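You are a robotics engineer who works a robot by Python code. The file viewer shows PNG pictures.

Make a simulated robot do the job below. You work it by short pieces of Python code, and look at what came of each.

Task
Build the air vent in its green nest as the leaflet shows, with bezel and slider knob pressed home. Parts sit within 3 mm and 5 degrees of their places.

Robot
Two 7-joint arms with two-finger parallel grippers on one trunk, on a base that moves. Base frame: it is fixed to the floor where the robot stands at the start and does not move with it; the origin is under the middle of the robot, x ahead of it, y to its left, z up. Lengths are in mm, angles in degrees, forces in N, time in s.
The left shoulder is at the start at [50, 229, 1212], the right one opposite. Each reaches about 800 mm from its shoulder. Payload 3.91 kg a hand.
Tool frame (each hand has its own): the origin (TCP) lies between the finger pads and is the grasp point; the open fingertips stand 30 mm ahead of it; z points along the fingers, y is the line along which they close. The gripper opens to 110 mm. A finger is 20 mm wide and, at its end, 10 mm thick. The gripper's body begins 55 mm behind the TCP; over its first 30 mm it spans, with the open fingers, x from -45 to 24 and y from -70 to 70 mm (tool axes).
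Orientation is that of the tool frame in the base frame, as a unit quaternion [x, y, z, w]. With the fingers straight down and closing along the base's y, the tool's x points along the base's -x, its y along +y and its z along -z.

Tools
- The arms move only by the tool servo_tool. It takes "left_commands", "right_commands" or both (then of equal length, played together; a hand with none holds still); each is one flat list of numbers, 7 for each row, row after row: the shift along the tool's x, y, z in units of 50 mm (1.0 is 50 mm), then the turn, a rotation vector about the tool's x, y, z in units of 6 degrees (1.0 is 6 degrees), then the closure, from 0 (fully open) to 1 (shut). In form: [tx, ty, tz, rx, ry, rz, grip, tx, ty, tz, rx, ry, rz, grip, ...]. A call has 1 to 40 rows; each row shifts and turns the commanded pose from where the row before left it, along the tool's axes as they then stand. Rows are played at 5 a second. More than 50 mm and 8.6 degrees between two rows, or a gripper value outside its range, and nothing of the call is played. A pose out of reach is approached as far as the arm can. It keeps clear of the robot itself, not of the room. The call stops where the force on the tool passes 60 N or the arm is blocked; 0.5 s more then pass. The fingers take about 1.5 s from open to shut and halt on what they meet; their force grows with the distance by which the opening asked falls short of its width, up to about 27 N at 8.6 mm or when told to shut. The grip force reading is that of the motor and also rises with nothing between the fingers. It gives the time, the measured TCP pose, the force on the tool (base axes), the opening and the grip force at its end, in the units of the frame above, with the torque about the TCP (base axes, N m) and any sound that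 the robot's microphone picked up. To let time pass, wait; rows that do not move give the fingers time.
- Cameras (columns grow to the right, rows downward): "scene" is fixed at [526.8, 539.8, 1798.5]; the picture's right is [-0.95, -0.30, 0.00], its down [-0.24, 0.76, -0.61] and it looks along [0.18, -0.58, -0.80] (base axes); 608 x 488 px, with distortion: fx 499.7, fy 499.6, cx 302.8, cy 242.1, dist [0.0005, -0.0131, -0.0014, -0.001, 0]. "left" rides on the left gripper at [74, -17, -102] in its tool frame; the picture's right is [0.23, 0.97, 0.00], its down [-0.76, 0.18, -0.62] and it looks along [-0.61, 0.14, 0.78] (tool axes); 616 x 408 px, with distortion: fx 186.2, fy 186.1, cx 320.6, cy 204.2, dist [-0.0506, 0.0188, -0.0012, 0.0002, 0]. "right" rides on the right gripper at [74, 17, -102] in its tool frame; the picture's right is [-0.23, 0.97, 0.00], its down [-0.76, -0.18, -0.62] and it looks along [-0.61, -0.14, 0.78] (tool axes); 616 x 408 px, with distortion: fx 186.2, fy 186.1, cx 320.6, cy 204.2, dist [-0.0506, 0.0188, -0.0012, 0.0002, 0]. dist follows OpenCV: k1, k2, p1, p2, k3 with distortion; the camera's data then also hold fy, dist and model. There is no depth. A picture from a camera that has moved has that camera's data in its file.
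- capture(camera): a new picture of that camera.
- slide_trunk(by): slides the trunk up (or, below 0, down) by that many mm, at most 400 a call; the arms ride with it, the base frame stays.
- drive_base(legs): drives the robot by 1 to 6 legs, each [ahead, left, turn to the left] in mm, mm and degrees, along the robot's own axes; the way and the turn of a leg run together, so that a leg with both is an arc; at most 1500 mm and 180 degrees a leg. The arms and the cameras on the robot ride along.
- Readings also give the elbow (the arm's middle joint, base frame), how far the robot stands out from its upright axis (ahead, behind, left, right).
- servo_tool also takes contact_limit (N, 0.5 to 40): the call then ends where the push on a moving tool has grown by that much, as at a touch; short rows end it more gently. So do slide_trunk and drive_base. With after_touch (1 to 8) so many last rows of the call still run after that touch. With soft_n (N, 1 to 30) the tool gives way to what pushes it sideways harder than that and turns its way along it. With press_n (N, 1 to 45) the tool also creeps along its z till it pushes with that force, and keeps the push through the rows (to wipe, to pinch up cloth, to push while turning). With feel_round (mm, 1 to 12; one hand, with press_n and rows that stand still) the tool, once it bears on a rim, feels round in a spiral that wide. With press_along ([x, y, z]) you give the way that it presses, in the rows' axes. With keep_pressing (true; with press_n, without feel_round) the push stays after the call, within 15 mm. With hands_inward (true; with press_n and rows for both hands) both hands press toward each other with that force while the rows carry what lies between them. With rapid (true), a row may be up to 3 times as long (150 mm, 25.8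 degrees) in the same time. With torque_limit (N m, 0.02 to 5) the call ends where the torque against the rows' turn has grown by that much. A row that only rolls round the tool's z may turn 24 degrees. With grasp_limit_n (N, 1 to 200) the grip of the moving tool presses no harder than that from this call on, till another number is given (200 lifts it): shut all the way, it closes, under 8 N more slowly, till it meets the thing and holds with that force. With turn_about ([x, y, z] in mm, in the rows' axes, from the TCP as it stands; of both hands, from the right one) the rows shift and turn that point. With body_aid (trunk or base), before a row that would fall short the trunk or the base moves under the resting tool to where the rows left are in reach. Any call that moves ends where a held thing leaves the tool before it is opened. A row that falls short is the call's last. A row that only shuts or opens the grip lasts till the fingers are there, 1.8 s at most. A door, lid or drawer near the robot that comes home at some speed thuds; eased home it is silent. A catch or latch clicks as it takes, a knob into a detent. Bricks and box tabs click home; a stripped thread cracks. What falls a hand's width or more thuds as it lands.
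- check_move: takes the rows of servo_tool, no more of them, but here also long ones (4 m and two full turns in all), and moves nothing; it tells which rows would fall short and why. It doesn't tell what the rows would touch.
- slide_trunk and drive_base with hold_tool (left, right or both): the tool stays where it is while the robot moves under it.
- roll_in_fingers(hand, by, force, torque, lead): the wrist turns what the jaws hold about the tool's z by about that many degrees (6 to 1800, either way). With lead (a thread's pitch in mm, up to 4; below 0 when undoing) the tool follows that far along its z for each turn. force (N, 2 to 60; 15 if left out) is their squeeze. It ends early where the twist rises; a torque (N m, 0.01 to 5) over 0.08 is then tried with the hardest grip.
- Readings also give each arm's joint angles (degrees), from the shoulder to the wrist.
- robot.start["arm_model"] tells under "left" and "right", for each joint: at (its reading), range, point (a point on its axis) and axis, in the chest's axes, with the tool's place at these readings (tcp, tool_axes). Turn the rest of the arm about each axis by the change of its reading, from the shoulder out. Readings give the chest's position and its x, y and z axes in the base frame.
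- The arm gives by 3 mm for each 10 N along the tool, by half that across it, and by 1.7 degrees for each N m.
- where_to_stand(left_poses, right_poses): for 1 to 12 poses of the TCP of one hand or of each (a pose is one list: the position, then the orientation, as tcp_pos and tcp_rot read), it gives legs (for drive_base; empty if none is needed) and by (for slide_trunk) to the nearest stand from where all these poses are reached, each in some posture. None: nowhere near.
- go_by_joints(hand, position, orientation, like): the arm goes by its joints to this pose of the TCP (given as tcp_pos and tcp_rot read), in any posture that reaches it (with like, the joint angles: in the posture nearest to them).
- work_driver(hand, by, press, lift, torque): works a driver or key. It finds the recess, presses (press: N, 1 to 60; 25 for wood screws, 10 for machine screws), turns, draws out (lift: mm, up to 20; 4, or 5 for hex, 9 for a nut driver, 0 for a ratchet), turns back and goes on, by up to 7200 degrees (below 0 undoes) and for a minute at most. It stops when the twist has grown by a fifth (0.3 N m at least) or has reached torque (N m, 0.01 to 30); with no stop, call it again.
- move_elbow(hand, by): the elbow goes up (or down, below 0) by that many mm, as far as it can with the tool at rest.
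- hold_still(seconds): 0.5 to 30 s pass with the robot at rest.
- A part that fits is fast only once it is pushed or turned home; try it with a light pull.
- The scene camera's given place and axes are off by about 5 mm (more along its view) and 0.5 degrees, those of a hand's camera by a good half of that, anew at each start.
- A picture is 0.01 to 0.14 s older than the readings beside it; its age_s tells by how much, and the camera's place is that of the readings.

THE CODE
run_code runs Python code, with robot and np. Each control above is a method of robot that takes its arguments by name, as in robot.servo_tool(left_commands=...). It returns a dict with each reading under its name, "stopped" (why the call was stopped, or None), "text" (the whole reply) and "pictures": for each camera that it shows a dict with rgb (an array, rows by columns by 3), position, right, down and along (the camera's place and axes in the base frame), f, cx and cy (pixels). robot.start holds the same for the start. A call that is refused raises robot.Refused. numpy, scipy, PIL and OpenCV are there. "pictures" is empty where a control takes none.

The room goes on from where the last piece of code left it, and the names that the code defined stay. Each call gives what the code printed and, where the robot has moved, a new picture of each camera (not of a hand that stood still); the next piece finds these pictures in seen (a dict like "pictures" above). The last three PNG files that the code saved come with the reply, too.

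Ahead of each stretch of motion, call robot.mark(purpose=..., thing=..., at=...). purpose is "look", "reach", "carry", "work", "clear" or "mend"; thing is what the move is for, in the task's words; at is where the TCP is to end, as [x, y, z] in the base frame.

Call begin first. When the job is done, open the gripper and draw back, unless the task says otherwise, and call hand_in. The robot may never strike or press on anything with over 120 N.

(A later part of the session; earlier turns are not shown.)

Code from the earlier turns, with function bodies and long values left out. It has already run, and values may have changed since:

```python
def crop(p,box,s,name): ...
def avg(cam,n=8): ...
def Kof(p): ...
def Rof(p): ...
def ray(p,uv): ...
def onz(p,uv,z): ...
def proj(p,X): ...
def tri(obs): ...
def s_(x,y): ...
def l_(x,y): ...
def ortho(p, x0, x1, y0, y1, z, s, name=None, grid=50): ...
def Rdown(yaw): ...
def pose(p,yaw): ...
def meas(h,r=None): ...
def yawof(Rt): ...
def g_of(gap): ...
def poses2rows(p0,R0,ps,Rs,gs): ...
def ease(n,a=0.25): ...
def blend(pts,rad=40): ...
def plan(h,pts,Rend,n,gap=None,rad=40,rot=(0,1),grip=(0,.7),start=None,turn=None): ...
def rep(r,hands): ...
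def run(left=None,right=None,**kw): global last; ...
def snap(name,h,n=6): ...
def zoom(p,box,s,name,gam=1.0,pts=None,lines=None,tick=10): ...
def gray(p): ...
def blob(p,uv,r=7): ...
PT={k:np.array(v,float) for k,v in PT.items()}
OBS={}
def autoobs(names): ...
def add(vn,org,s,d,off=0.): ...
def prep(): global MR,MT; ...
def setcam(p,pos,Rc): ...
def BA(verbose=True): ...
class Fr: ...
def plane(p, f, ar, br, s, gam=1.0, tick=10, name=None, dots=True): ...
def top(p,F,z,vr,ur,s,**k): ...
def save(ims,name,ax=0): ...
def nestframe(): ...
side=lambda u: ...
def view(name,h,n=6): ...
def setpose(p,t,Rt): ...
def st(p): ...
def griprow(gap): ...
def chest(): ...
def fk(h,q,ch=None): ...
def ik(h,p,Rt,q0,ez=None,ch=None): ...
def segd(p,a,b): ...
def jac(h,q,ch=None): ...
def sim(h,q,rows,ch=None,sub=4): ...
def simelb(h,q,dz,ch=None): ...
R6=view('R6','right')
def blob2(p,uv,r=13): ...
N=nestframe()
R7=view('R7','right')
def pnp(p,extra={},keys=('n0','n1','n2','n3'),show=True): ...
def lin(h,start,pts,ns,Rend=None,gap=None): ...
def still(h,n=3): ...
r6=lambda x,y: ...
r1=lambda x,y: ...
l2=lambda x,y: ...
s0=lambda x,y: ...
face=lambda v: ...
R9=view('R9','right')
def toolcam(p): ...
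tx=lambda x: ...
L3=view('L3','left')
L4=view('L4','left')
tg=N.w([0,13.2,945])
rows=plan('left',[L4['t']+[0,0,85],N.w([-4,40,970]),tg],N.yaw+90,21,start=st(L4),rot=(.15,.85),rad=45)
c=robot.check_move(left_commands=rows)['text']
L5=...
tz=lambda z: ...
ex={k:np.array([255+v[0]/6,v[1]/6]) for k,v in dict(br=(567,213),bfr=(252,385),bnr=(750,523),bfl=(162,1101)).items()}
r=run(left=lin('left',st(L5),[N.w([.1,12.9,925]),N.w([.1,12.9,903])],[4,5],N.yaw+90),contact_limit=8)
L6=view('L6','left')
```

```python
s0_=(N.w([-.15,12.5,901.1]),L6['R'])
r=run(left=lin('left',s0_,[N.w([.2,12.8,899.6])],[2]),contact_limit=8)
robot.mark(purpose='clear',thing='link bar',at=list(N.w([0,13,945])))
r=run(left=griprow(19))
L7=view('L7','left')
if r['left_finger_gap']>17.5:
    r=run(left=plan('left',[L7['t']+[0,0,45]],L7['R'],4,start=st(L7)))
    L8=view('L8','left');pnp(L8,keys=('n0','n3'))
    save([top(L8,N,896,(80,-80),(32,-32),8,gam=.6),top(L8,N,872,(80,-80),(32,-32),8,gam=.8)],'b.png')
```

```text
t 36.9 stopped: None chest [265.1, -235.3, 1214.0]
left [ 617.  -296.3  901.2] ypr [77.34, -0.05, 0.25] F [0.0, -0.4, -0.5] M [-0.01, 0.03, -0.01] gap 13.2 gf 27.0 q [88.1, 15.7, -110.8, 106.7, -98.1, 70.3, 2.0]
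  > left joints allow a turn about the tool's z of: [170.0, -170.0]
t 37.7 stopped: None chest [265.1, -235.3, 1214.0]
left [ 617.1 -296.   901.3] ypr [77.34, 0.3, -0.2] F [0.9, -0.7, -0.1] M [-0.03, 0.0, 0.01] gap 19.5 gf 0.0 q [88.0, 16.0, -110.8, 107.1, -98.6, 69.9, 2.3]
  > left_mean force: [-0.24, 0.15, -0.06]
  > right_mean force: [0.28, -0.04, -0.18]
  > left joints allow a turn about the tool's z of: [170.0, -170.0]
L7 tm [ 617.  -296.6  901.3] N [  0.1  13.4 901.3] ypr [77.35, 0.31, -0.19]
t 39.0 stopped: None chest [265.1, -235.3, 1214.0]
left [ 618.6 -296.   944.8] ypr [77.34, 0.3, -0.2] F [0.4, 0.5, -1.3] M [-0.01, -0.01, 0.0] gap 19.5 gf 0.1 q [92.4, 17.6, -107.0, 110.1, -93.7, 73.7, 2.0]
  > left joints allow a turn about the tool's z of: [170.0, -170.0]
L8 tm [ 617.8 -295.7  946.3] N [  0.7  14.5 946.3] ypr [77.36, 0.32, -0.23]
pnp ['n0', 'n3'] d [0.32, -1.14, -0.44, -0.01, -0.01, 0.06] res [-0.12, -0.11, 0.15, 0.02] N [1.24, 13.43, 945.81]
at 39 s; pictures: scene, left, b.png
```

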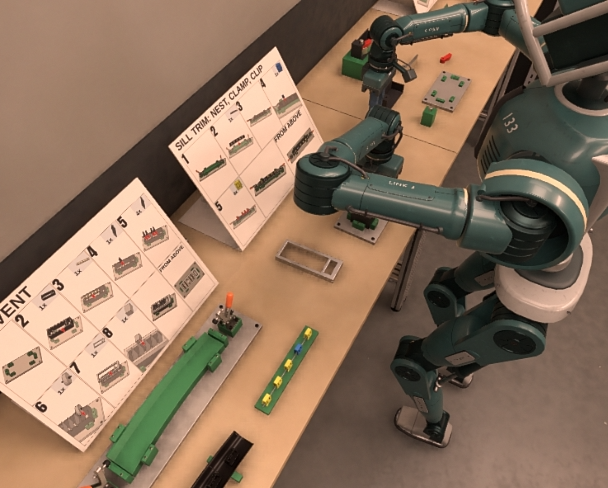

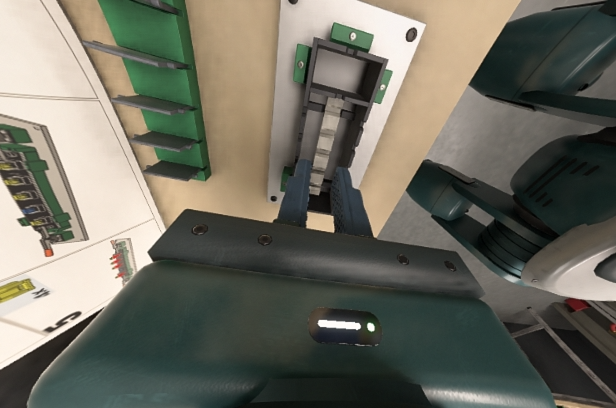

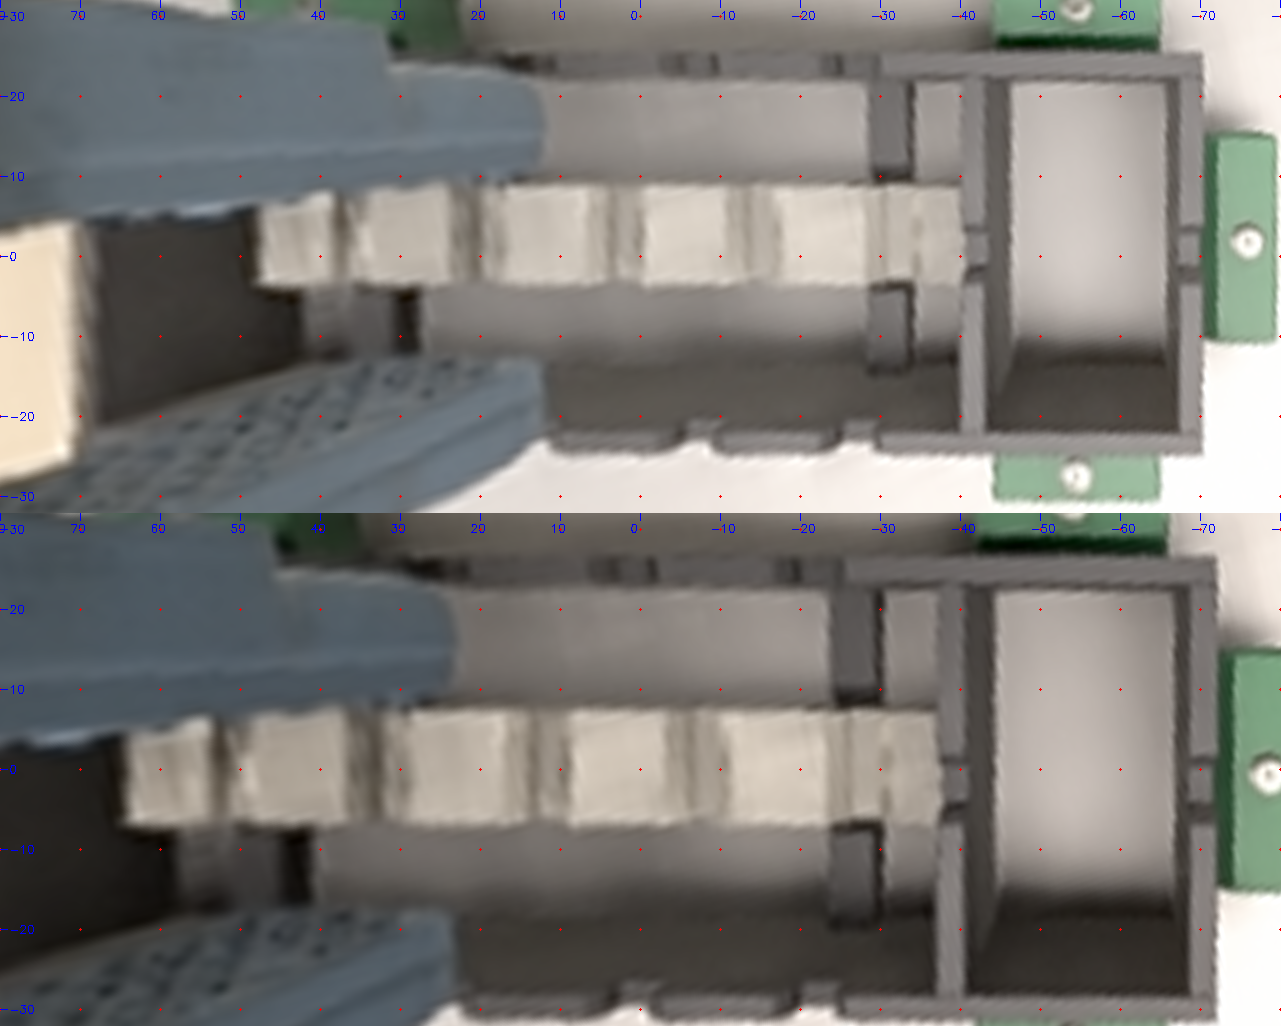

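```python
KN=np.array([1005,-62,856.]);print(N.l(KN))
for yw in (-10,10,25,40):
    c=dict(L8); setpose(c,N.w([90,335,1010]),Rdown(yw)); print(yw,proj(c,[KN,(715,-100,865)]))
rl=plan('left',[N.w([15,80,990]),N.w([90,335,1010])],25,13,start=st(L8),gap=80,rot=(.2,1),grip=(.15,1))
tg=N.w([149.5,-64,948])
rr=plan('right',[N.w([143,-90,975]),tg],N.yaw,13,start=st(R9),gap=18)
print(robot.check_move(left_commands=rl,right_commands=rr)['text'])
robot.mark(purpose='reach',thing='vane with the knob tab',at=list(tg))
r=run(rl,rr)
L9=view('L9','left');R10=view('R10','right')
zoom(R10,(255,110,420,235),8,'a.png',.6)
u=proj(L9,KN)[0].astype(int);zoom(L9,(u[0]-50,u[1]-50,u[0]+50,u[1]+40),10,'b.png',.8)
```

```text
[328.5 326.1 856. ]
-10 [[286.6 240.7]
 [235.3  72.7]]
10 [[247.5 227.8]
 [254.6  38.4]]
25 [[218.1 210.9]
 [278.5  18.6]]
40 [[189.  186.3]
 [308.2   8.1]]
every row is in reach
t 42.2 stopped: None chest [264.1, -235.9, 1212.4]
left [ 772.5   -3.5 1009.5] ypr [25.18, -0.21, 0.42] F [-0.5, -0.3, 0.7] M [0.03, 0.0, -0.01] gap 81.2 gf 0.1 q [102.6, 63.7, -108.2, 102.6, -86.4, 82.5, -105.1]
right [ 744.7 -403.2  945.6] ypr [-12.29, -0.01, -0.11] F [-0.6, -0.8, -0.4] M [-0.02, -0.04, 0.01] gap 17.4 gf 0.0 q [77.0, 19.9, -84.9, 81.2, -102.2, 88.7, -118.7]
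  > left joints allow a turn about the tool's z of: [60.0, -270.0]
  > right joints allow a turn about the tool's z of: [300.0, -50.0]
L9 tm [ 772.6   -3.3 1009.7] N [  88.9  333.4 1009.7] ypr [25.19, -0.21, 0.44]
R10 tm [ 744.5 -403.4  945.3] N [147.6 -63.4 945.3] ypr [-12.29, 0.0, -0.1]
at 42 s; pictures: scene, right, left, a.png, b.png
```

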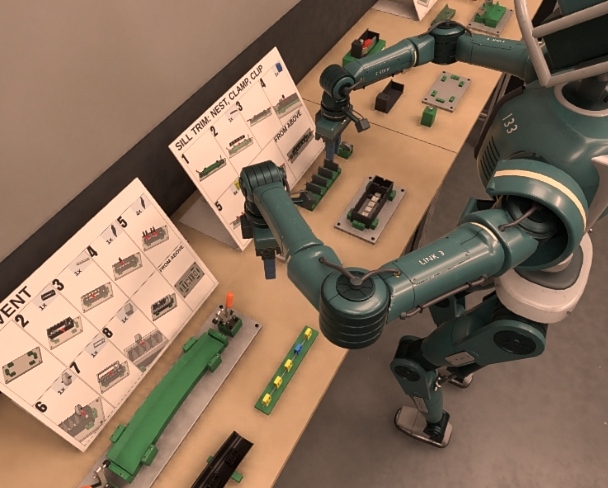

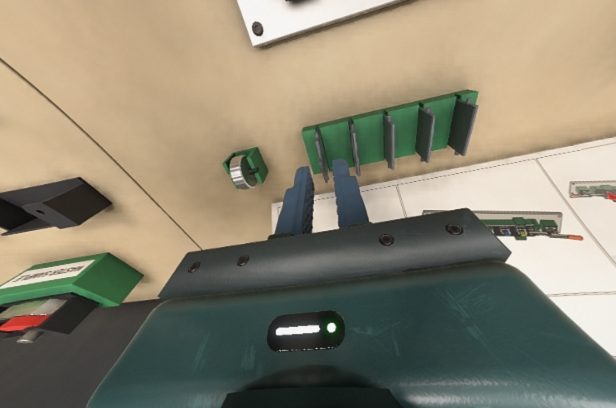

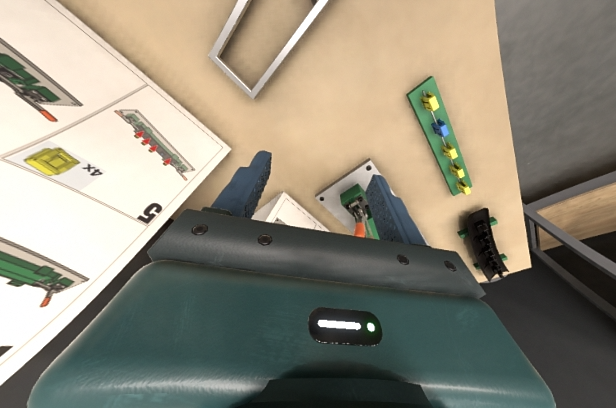

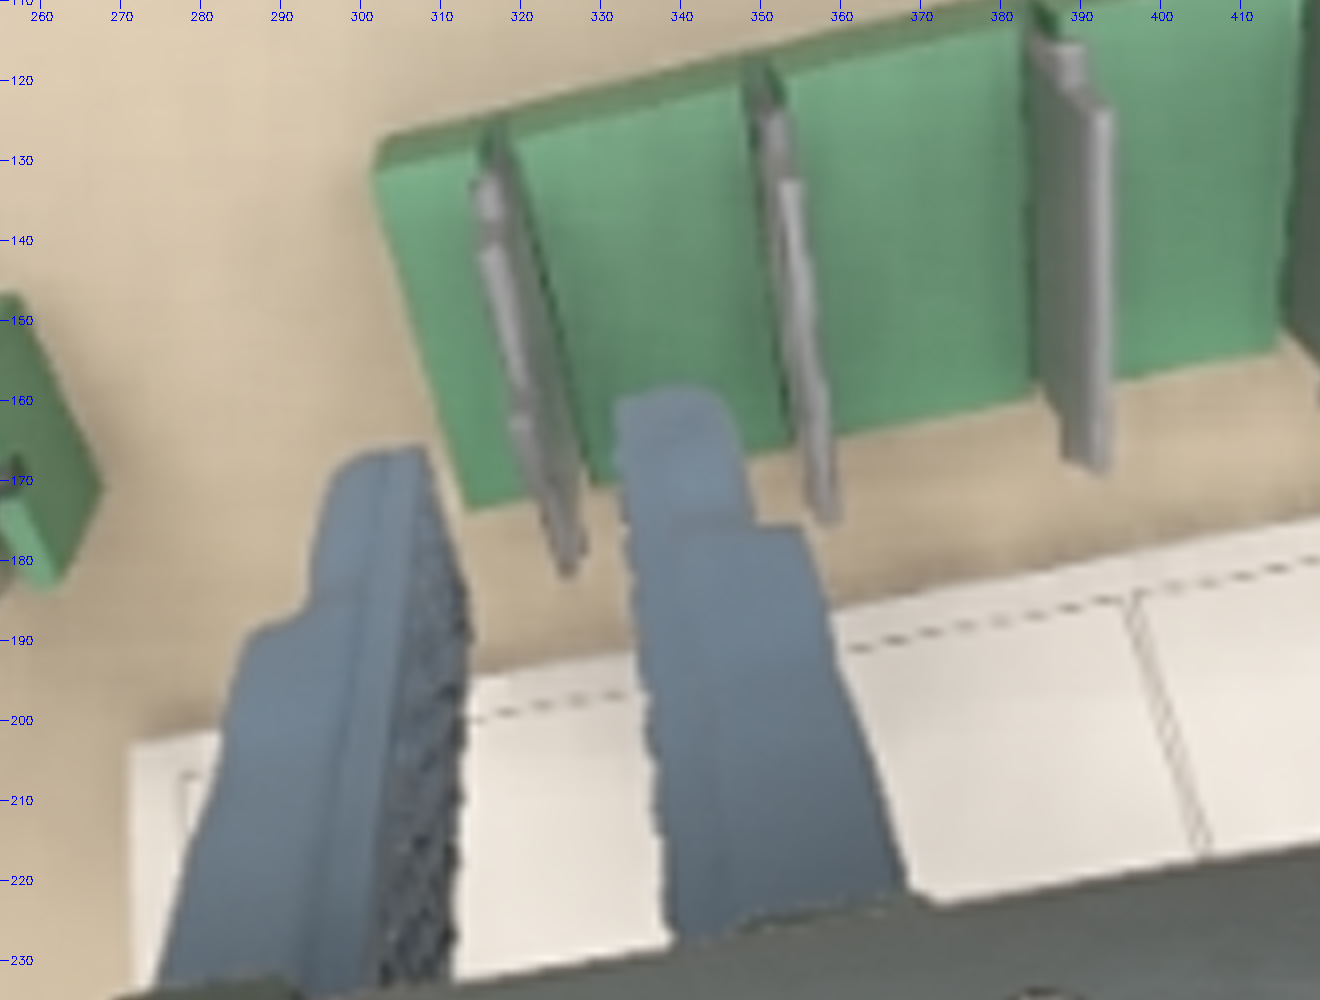

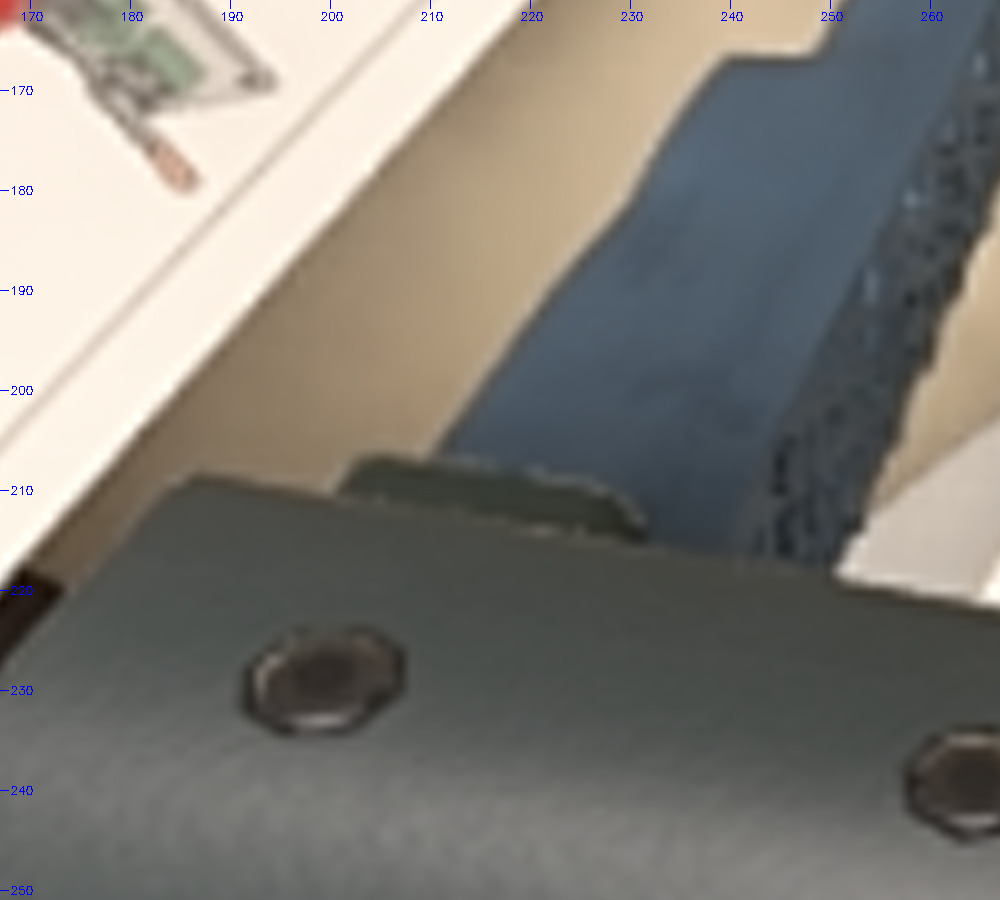

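```python
zoom(L9,(420,170,560,300),7,'a.png',.8)
pnp(R10,keys=('n1',))
save([top(p,N,890.5,(80,-80),(180,120),7,gam=.7,tick=5) for p in (R10,R6,L5)],'b.png')
save([np.concatenate([plane(p,face(v+dv),(115,185),(908,848),8,gam=.6,tick=5) for v in (-32,32)],1) for p,dv in ((R7,1.2),(L7,-1.2))],'c.png')
```

```text
pnp ['n1'] d [0.12, -0.16, 0.01, -0.0, -0.0, 0.0] res [-0.01, 0.01] N [147.78, -63.5, 945.26]
at 42 s; pictures: a.png, b.png, c.png
```

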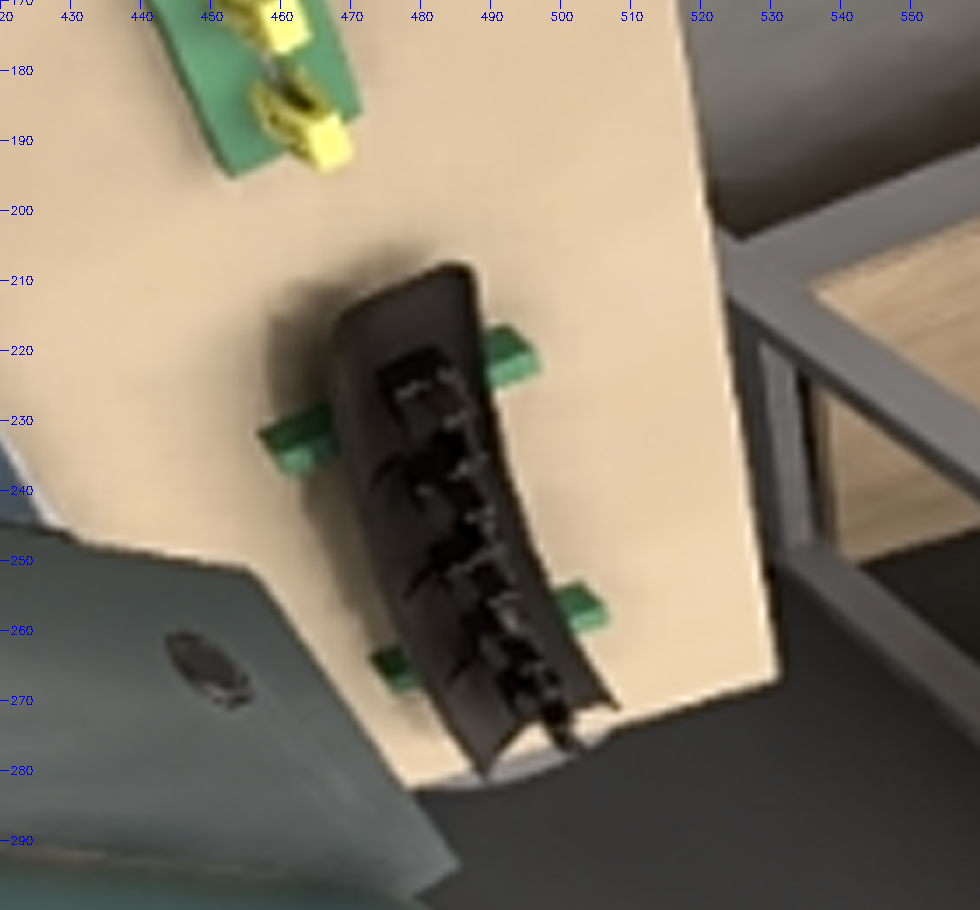

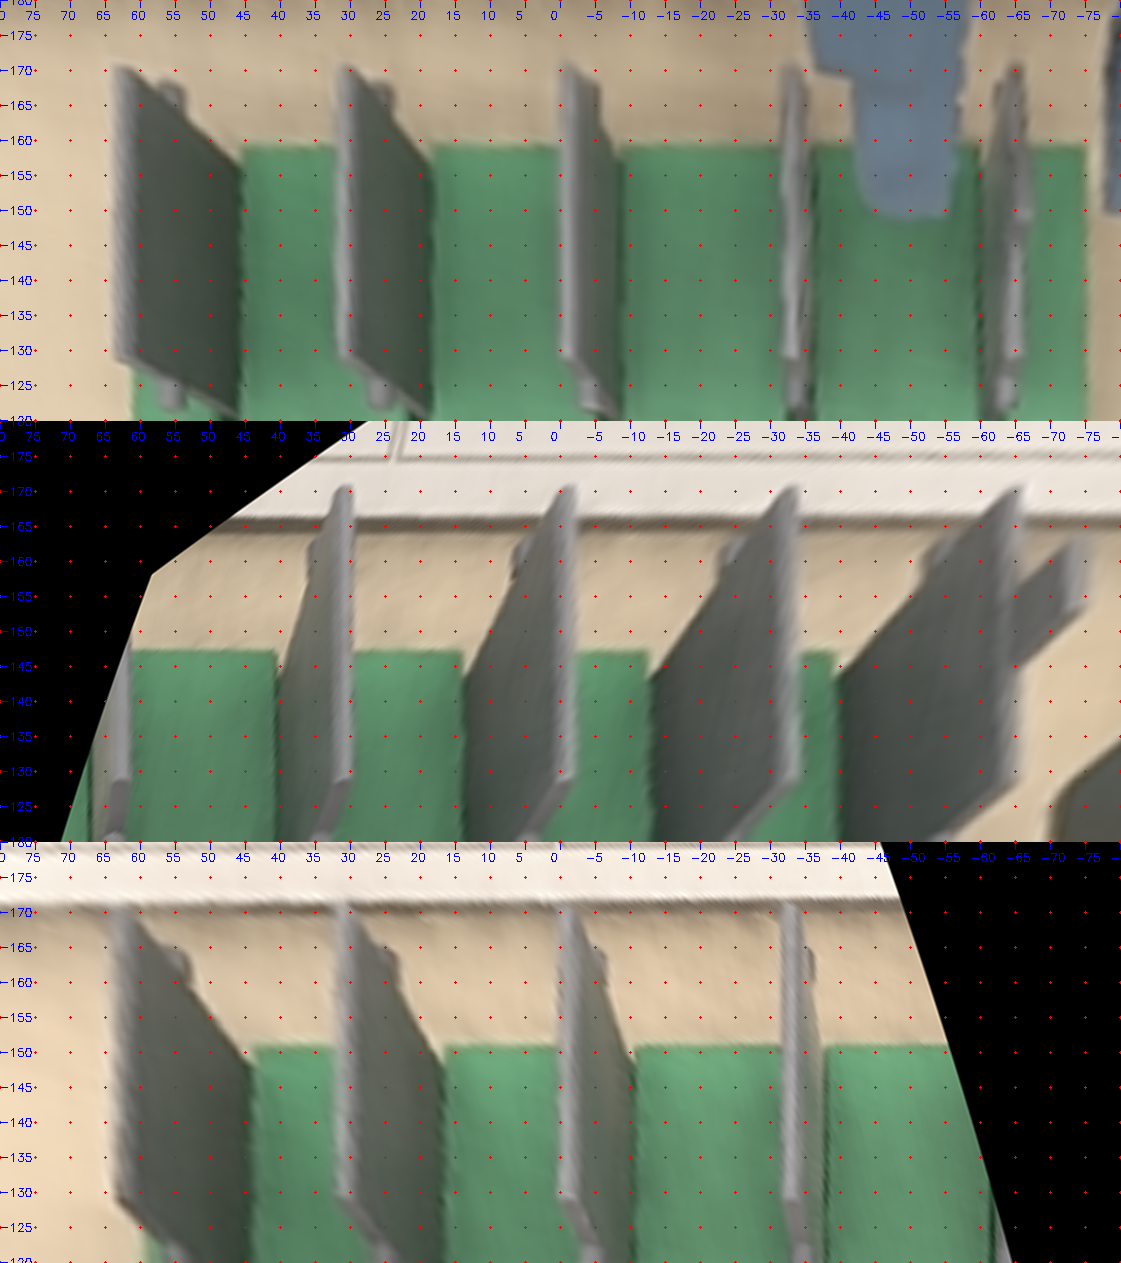

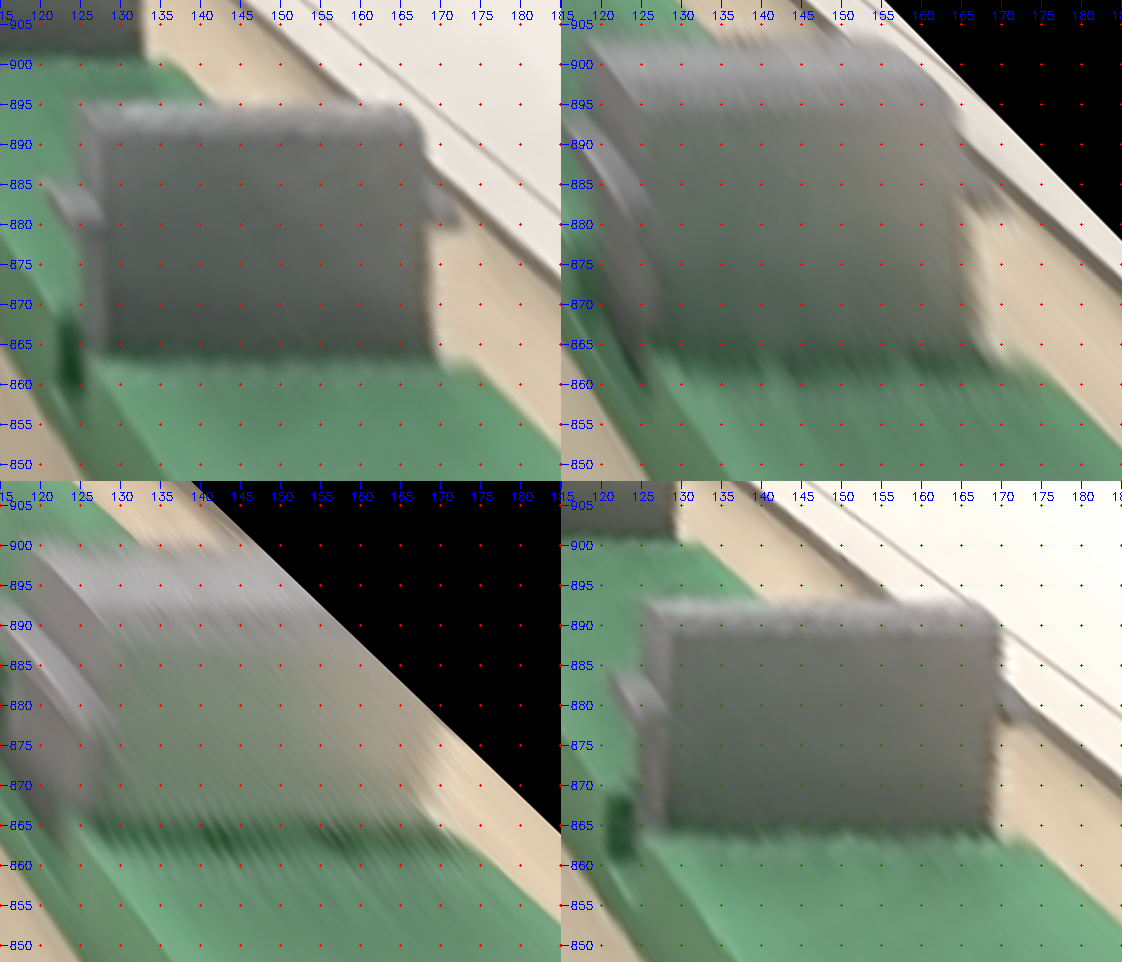

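```python
VV=[-64.6,-32.8,-.9,31.1,62.9]
tg=N.w([149.9,VV[0],905.5])
robot.mark(purpose='reach',thing='vane with the knob tab',at=list(tg))
r=run(right=plan('right',[tg],N.yaw,5,start=st(R10),gap=16)+griprow(16)+griprow(0))
R11=view('R11','right');pnp(R11,keys=('n1',))
zoom(R11,(255,110,420,235),8,'a.png',.6)
save([top(R11,N,890.5,(80,-80),(180,110),8,gam=.7,tick=5)],'b.png')
```

```text
t 44.1 stopped: None chest [264.2, -235.5, 1212.4]
right [ 746.4 -402.4  907. ] ypr [-12.29, -0.1, 0.13] F [0.7, 1.1, 0.3] M [0.02, -0.02, 0.0] gap 2.5 gf 26.7 q [73.8, 19.2, -86.8, 78.4, -104.6, 84.7, -120.2]
  > left_mean force: [-0.38, 0.0, 0.17]
  > right_mean force: [0.29, 0.29, 0.06]
  > right joints allow a turn about the tool's z of: [320.0, -50.0]
R11 tm [ 746.4 -403.8  906.6] N [149.6 -63.4 906.6] ypr [-12.34, -0.14, 0.08]
pnp ['n1'] d [-0.11, -1.07, 0.21, -0.01, 0.01, 0.02] res [-0.06, 0.02] N [149.68, -64.52, 906.76]
at 44 s; pictures: scene, right, a.png, b.png
```

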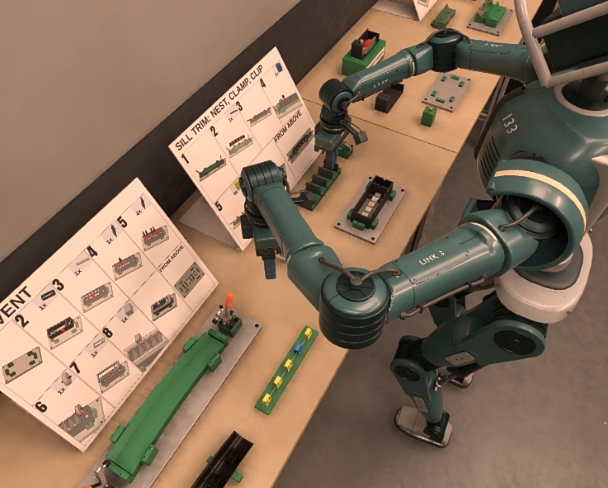

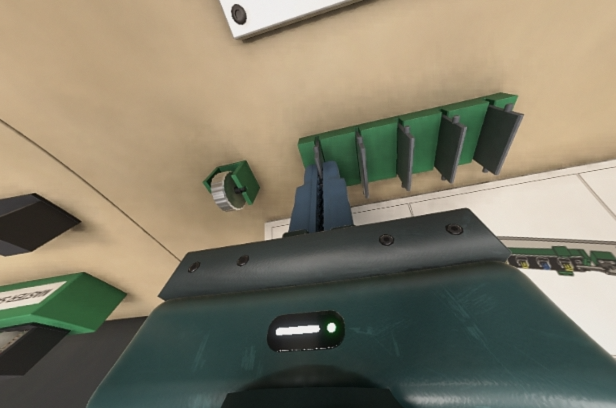

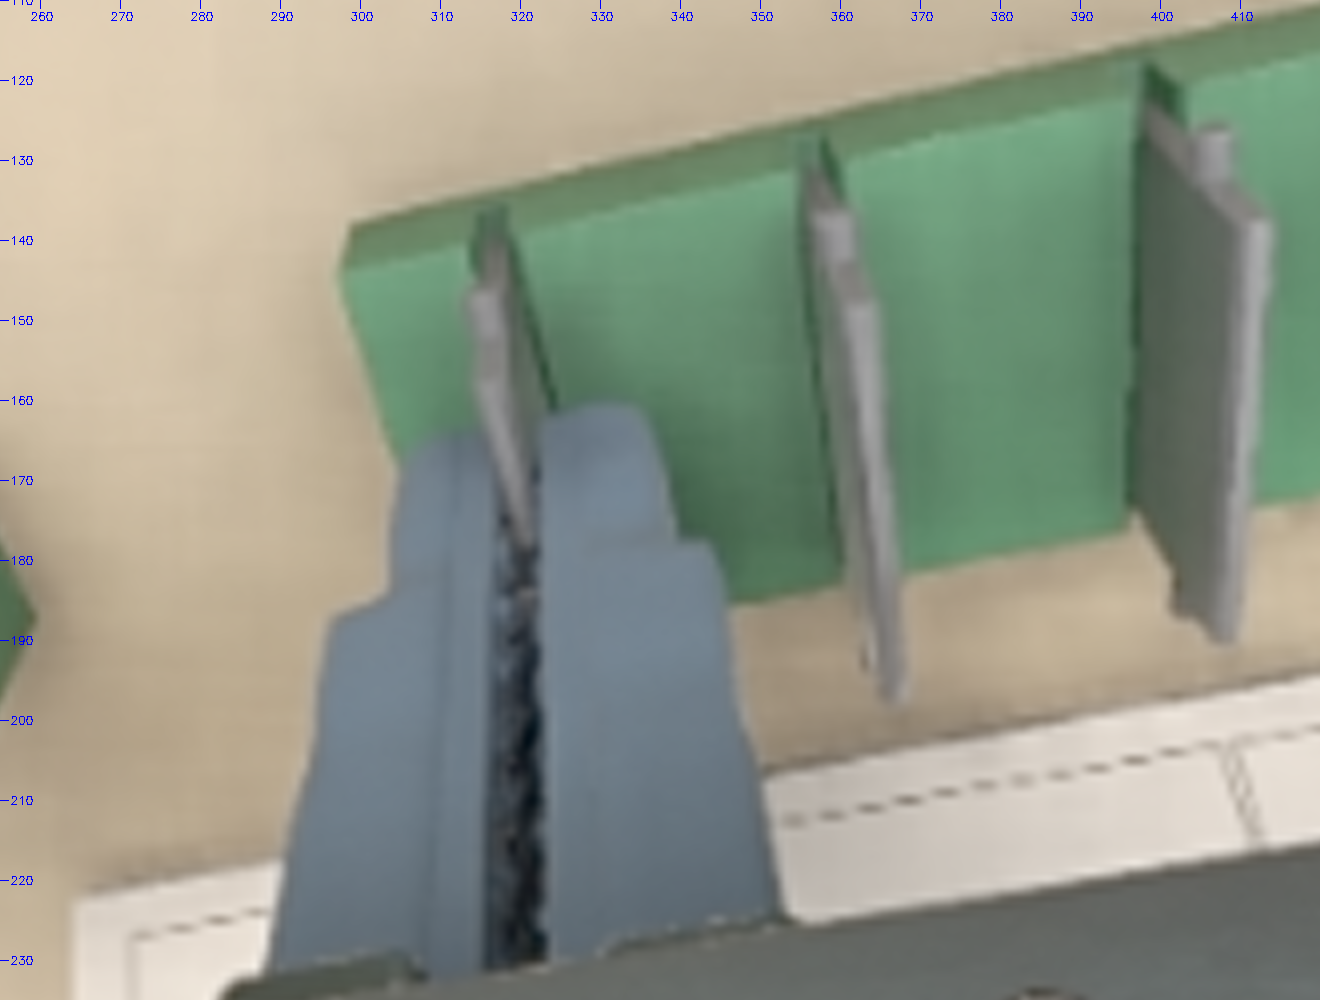

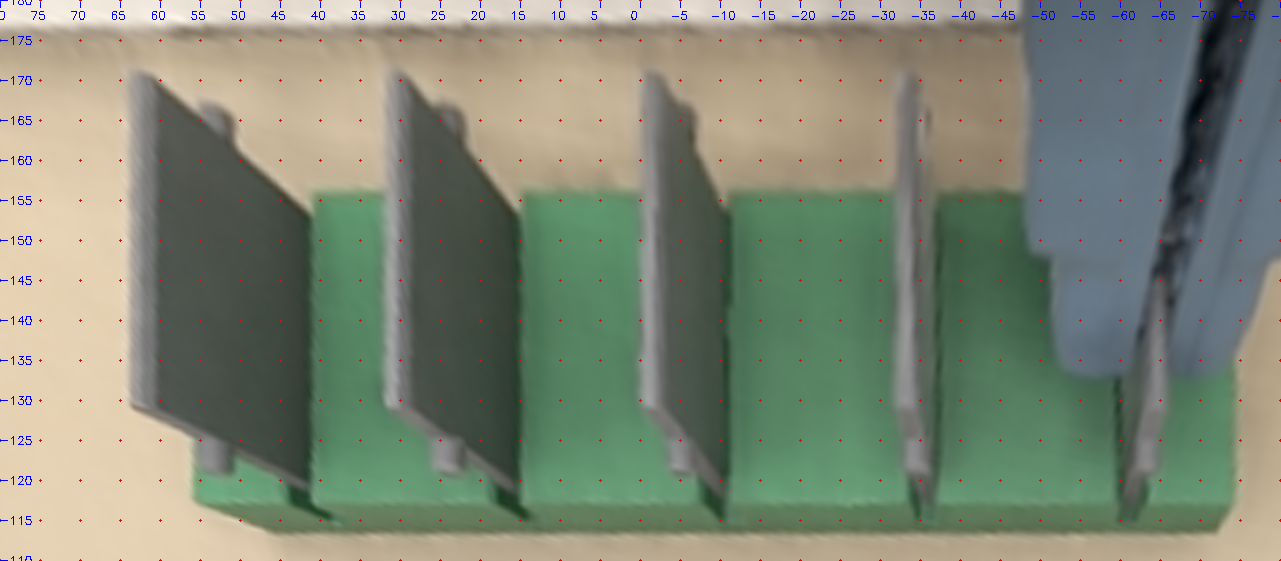

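```python
robot.mark(purpose='carry',thing='vane with the knob tab',at=list(N.w([0,13,918])))
r=run(right=plan('right',[R11['t']+[0,0,70],N.w([8,9,977]),N.w([-.1,13,957])],N.yaw,11,start=st(R11),rad=35))
R12=view('R12','right');pnp(R12)
save([top(R12,N,896,(80,-80),(32,-32),8,gam=.6,tick=5),top(R12,N,872,(80,-80),(32,-32),8,gam=.8,tick=5)],'b.png')
zoom(R12,(255,90,420,215),8,'a.png',.6)
```

```text
t 46.7 stopped: None chest [264.2, -235.8, 1212.4]
right [ 619.5 -296.4  958.2] ypr [-12.4, -0.02, -0.23] F [-0.7, 1.2, -0.1] M [0.01, -0.01, 0.02] gap 2.4 gf 26.7 q [75.8, 13.9, -87.5, 105.6, -103.4, 93.0, -88.5]
  > right joints allow a turn about the tool's z of: [270.0, -80.0]
R12 tm [ 619.8 -296.5  957.5] N [  2.8  14.1 957.5] ypr [-12.32, 0.05, -0.29]
pnp ['n0', 'n2', 'n3'] d [-0.35, 0.15, -0.32, 0.0, 0.01, -0.01] res [0.03, -0.03, 0.03, -0.01, -0.08, -0.04] N [2.45, 14.18, 957.15]
at 47 s; pictures: scene, right, b.png, a.png
```

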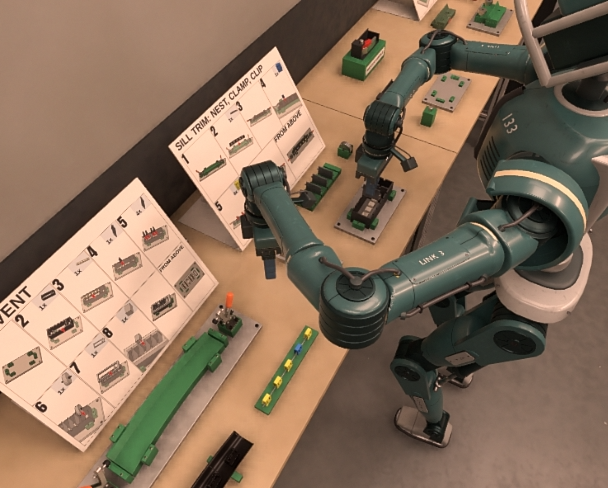

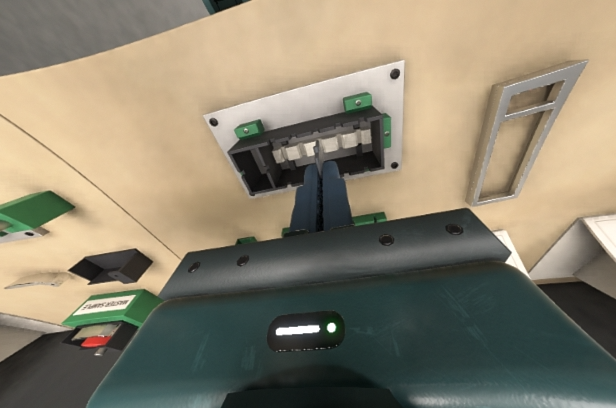

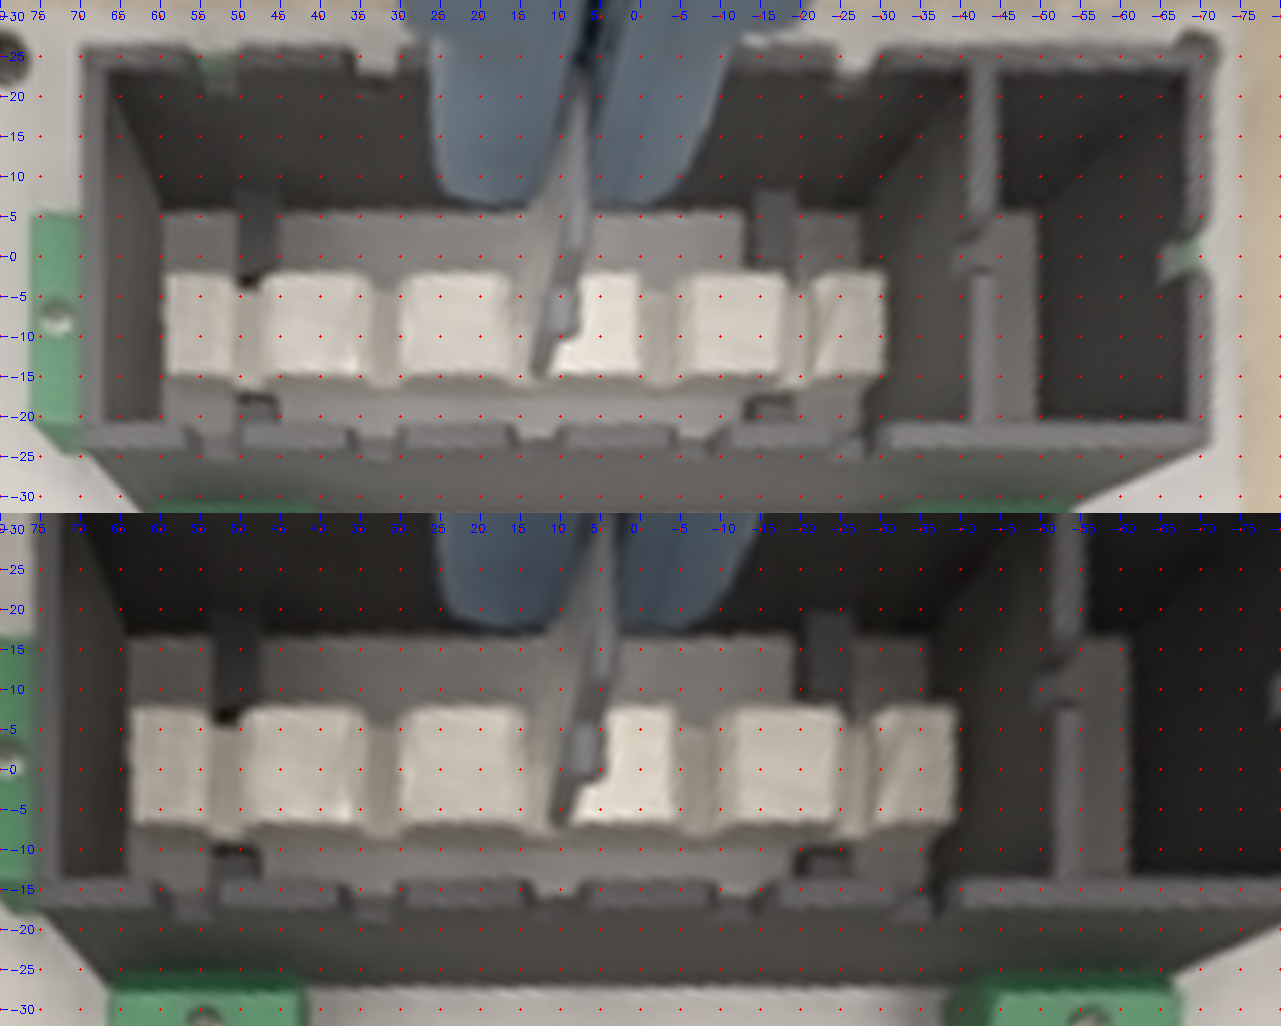

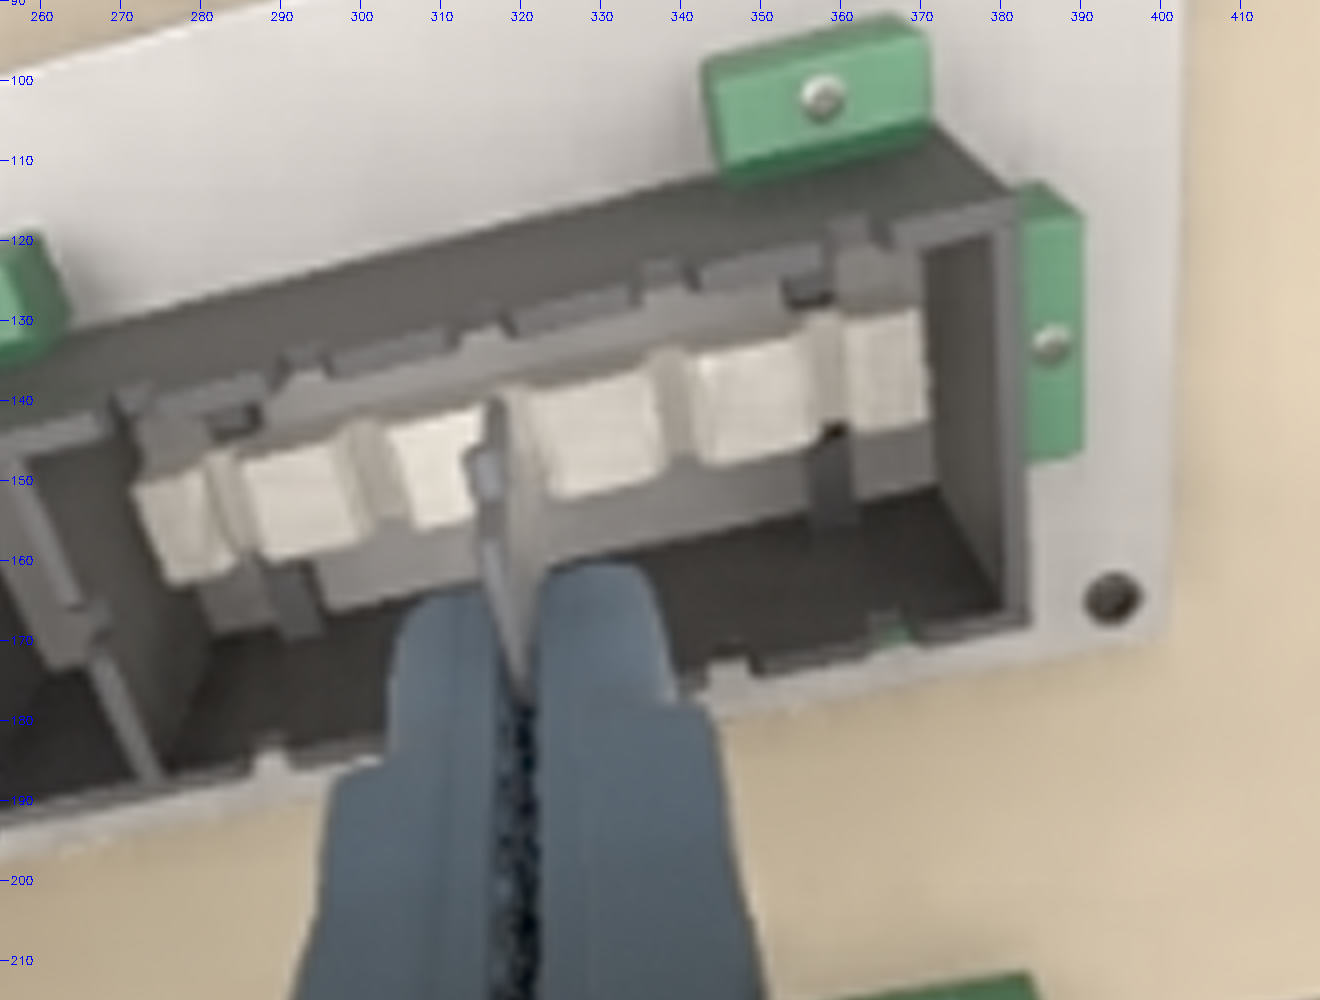

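```python
r=run(right=lin('right',st(R12),[N.w([.5,12.8,952])],[2],N.yaw))
R13=view('R13','right');pnp(R13)
save([top(R13,N,897.3,(80,-80),(32,-32),8,gam=.6,tick=5)],'b.png')
```

```text
t 47.4 stopped: None chest [264.1, -235.8, 1212.4]
right [ 617.7 -296.9  952. ] ypr [-12.4, -0.02, -0.23] F [0.4, -0.4, -0.6] M [-0.01, -0.02, 0.03] gap 2.4 gf 27.5 q [75.3, 14.2, -88.0, 106.0, -104.0, 92.6, -88.2]
  > right joints allow a turn about the tool's z of: [270.0, -80.0]
R13 tm [ 617.7 -297.4  952.2] N [  1.   12.8 952.2] ypr [-12.42, 0.05, -0.26]
pnp ['n0', 'n2', 'n3'] d [-0.68, -0.06, -0.01, -0.0, 0.02, -0.0] res [-0.04, -0.02, 0.03, -0.01, -0.05, -0.03] N [0.33, 12.6, 952.2]
at 47 s; pictures: scene, right, b.png
```

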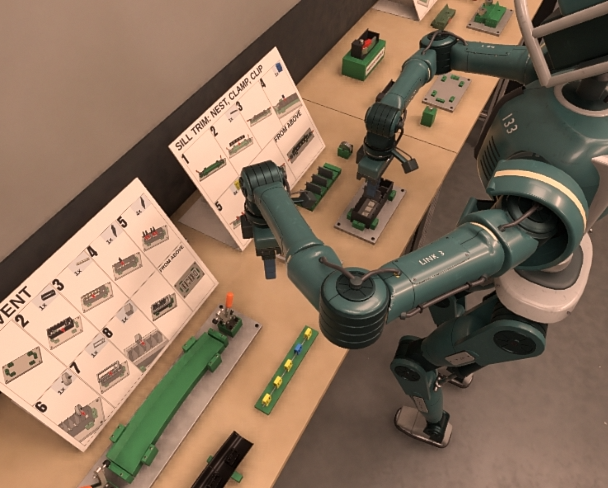

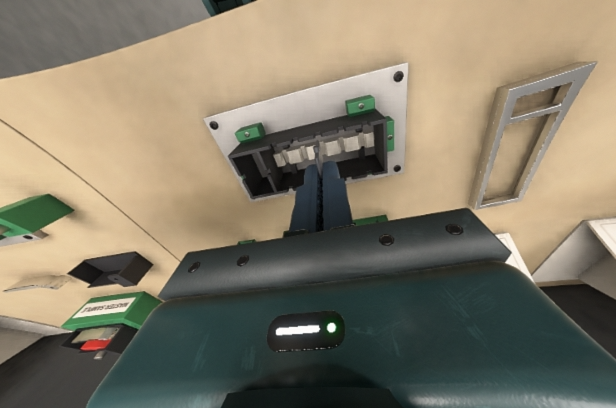

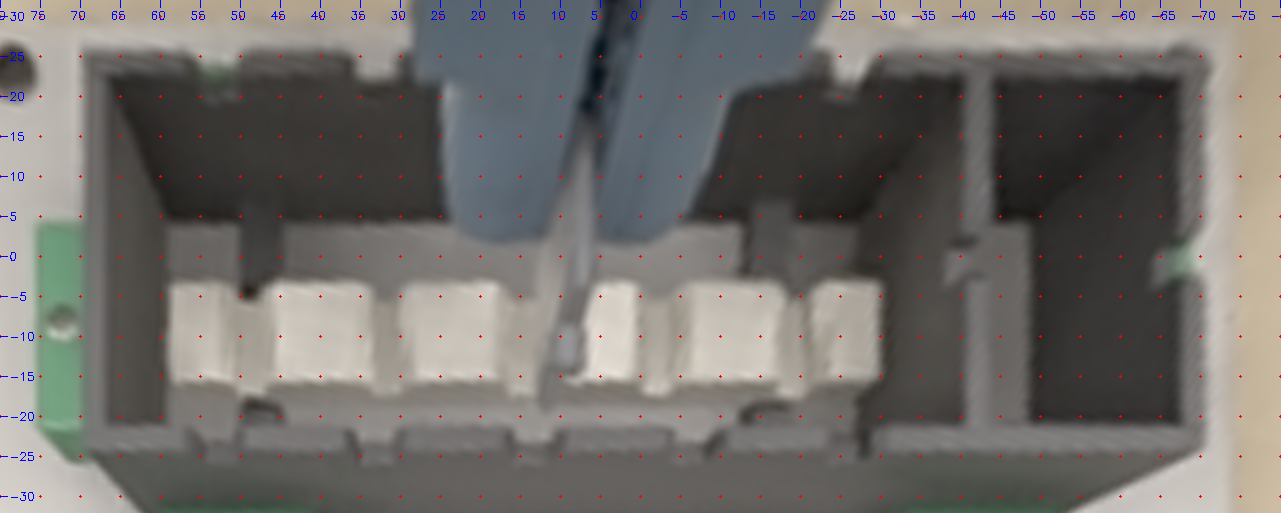

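```python
r=run(right=lin('right',st(R13),[N.w([.3,13.0,940]),N.w([.3,13.0,916])],[4,8],N.yaw),contact_limit=5)
R14=view('R14','right');pnp(R14)
save([top(R14,N,897.3,(80,-80),(32,-32),8,gam=.6,tick=5)],'b.png')
zoom(R14,(255,100,420,215),8,'a.png',.6)
```

```text
t 50.3 stopped: stopped in row 12 (right hand): the force on the tool changed by as much as was asked; the commanded pose now lies on the row's line, as far along as the tool got chest [264.0, -235.8, 1212.3]
right [ 615.3 -296.7  922.3] ypr [-12.52, -0.08, 0.35] F [0.0, -0.1, -0.1] M [0.04, -0.01, 0.01] gap 2.4 gf 27.1 q [72.5, 14.5, -90.6, 105.1, -107.7, 89.2, -88.9]
  > right joints allow a turn about the tool's z of: [270.0, -80.0]
  > stopped in row 12 (right hand): the force on the tool changed by as much as was asked; the commanded pose now lies on the row's line, as far along as the tool got
R14 tm [ 615.7 -296.5  922.3] N [ -1.2  13.3 922.3] ypr [-12.46, -0.06, 0.37]
pnp ['n0', 'n2', 'n3'] d [0.51, -0.42, -0.37, -0.01, -0.01, 0.04] res [0.06, 0.08, -0.13, -0.05, 0.07, 0.01] N [-0.65, 12.96, 921.9]
at 50 s; pictures: scene, right, b.png, a.png
```

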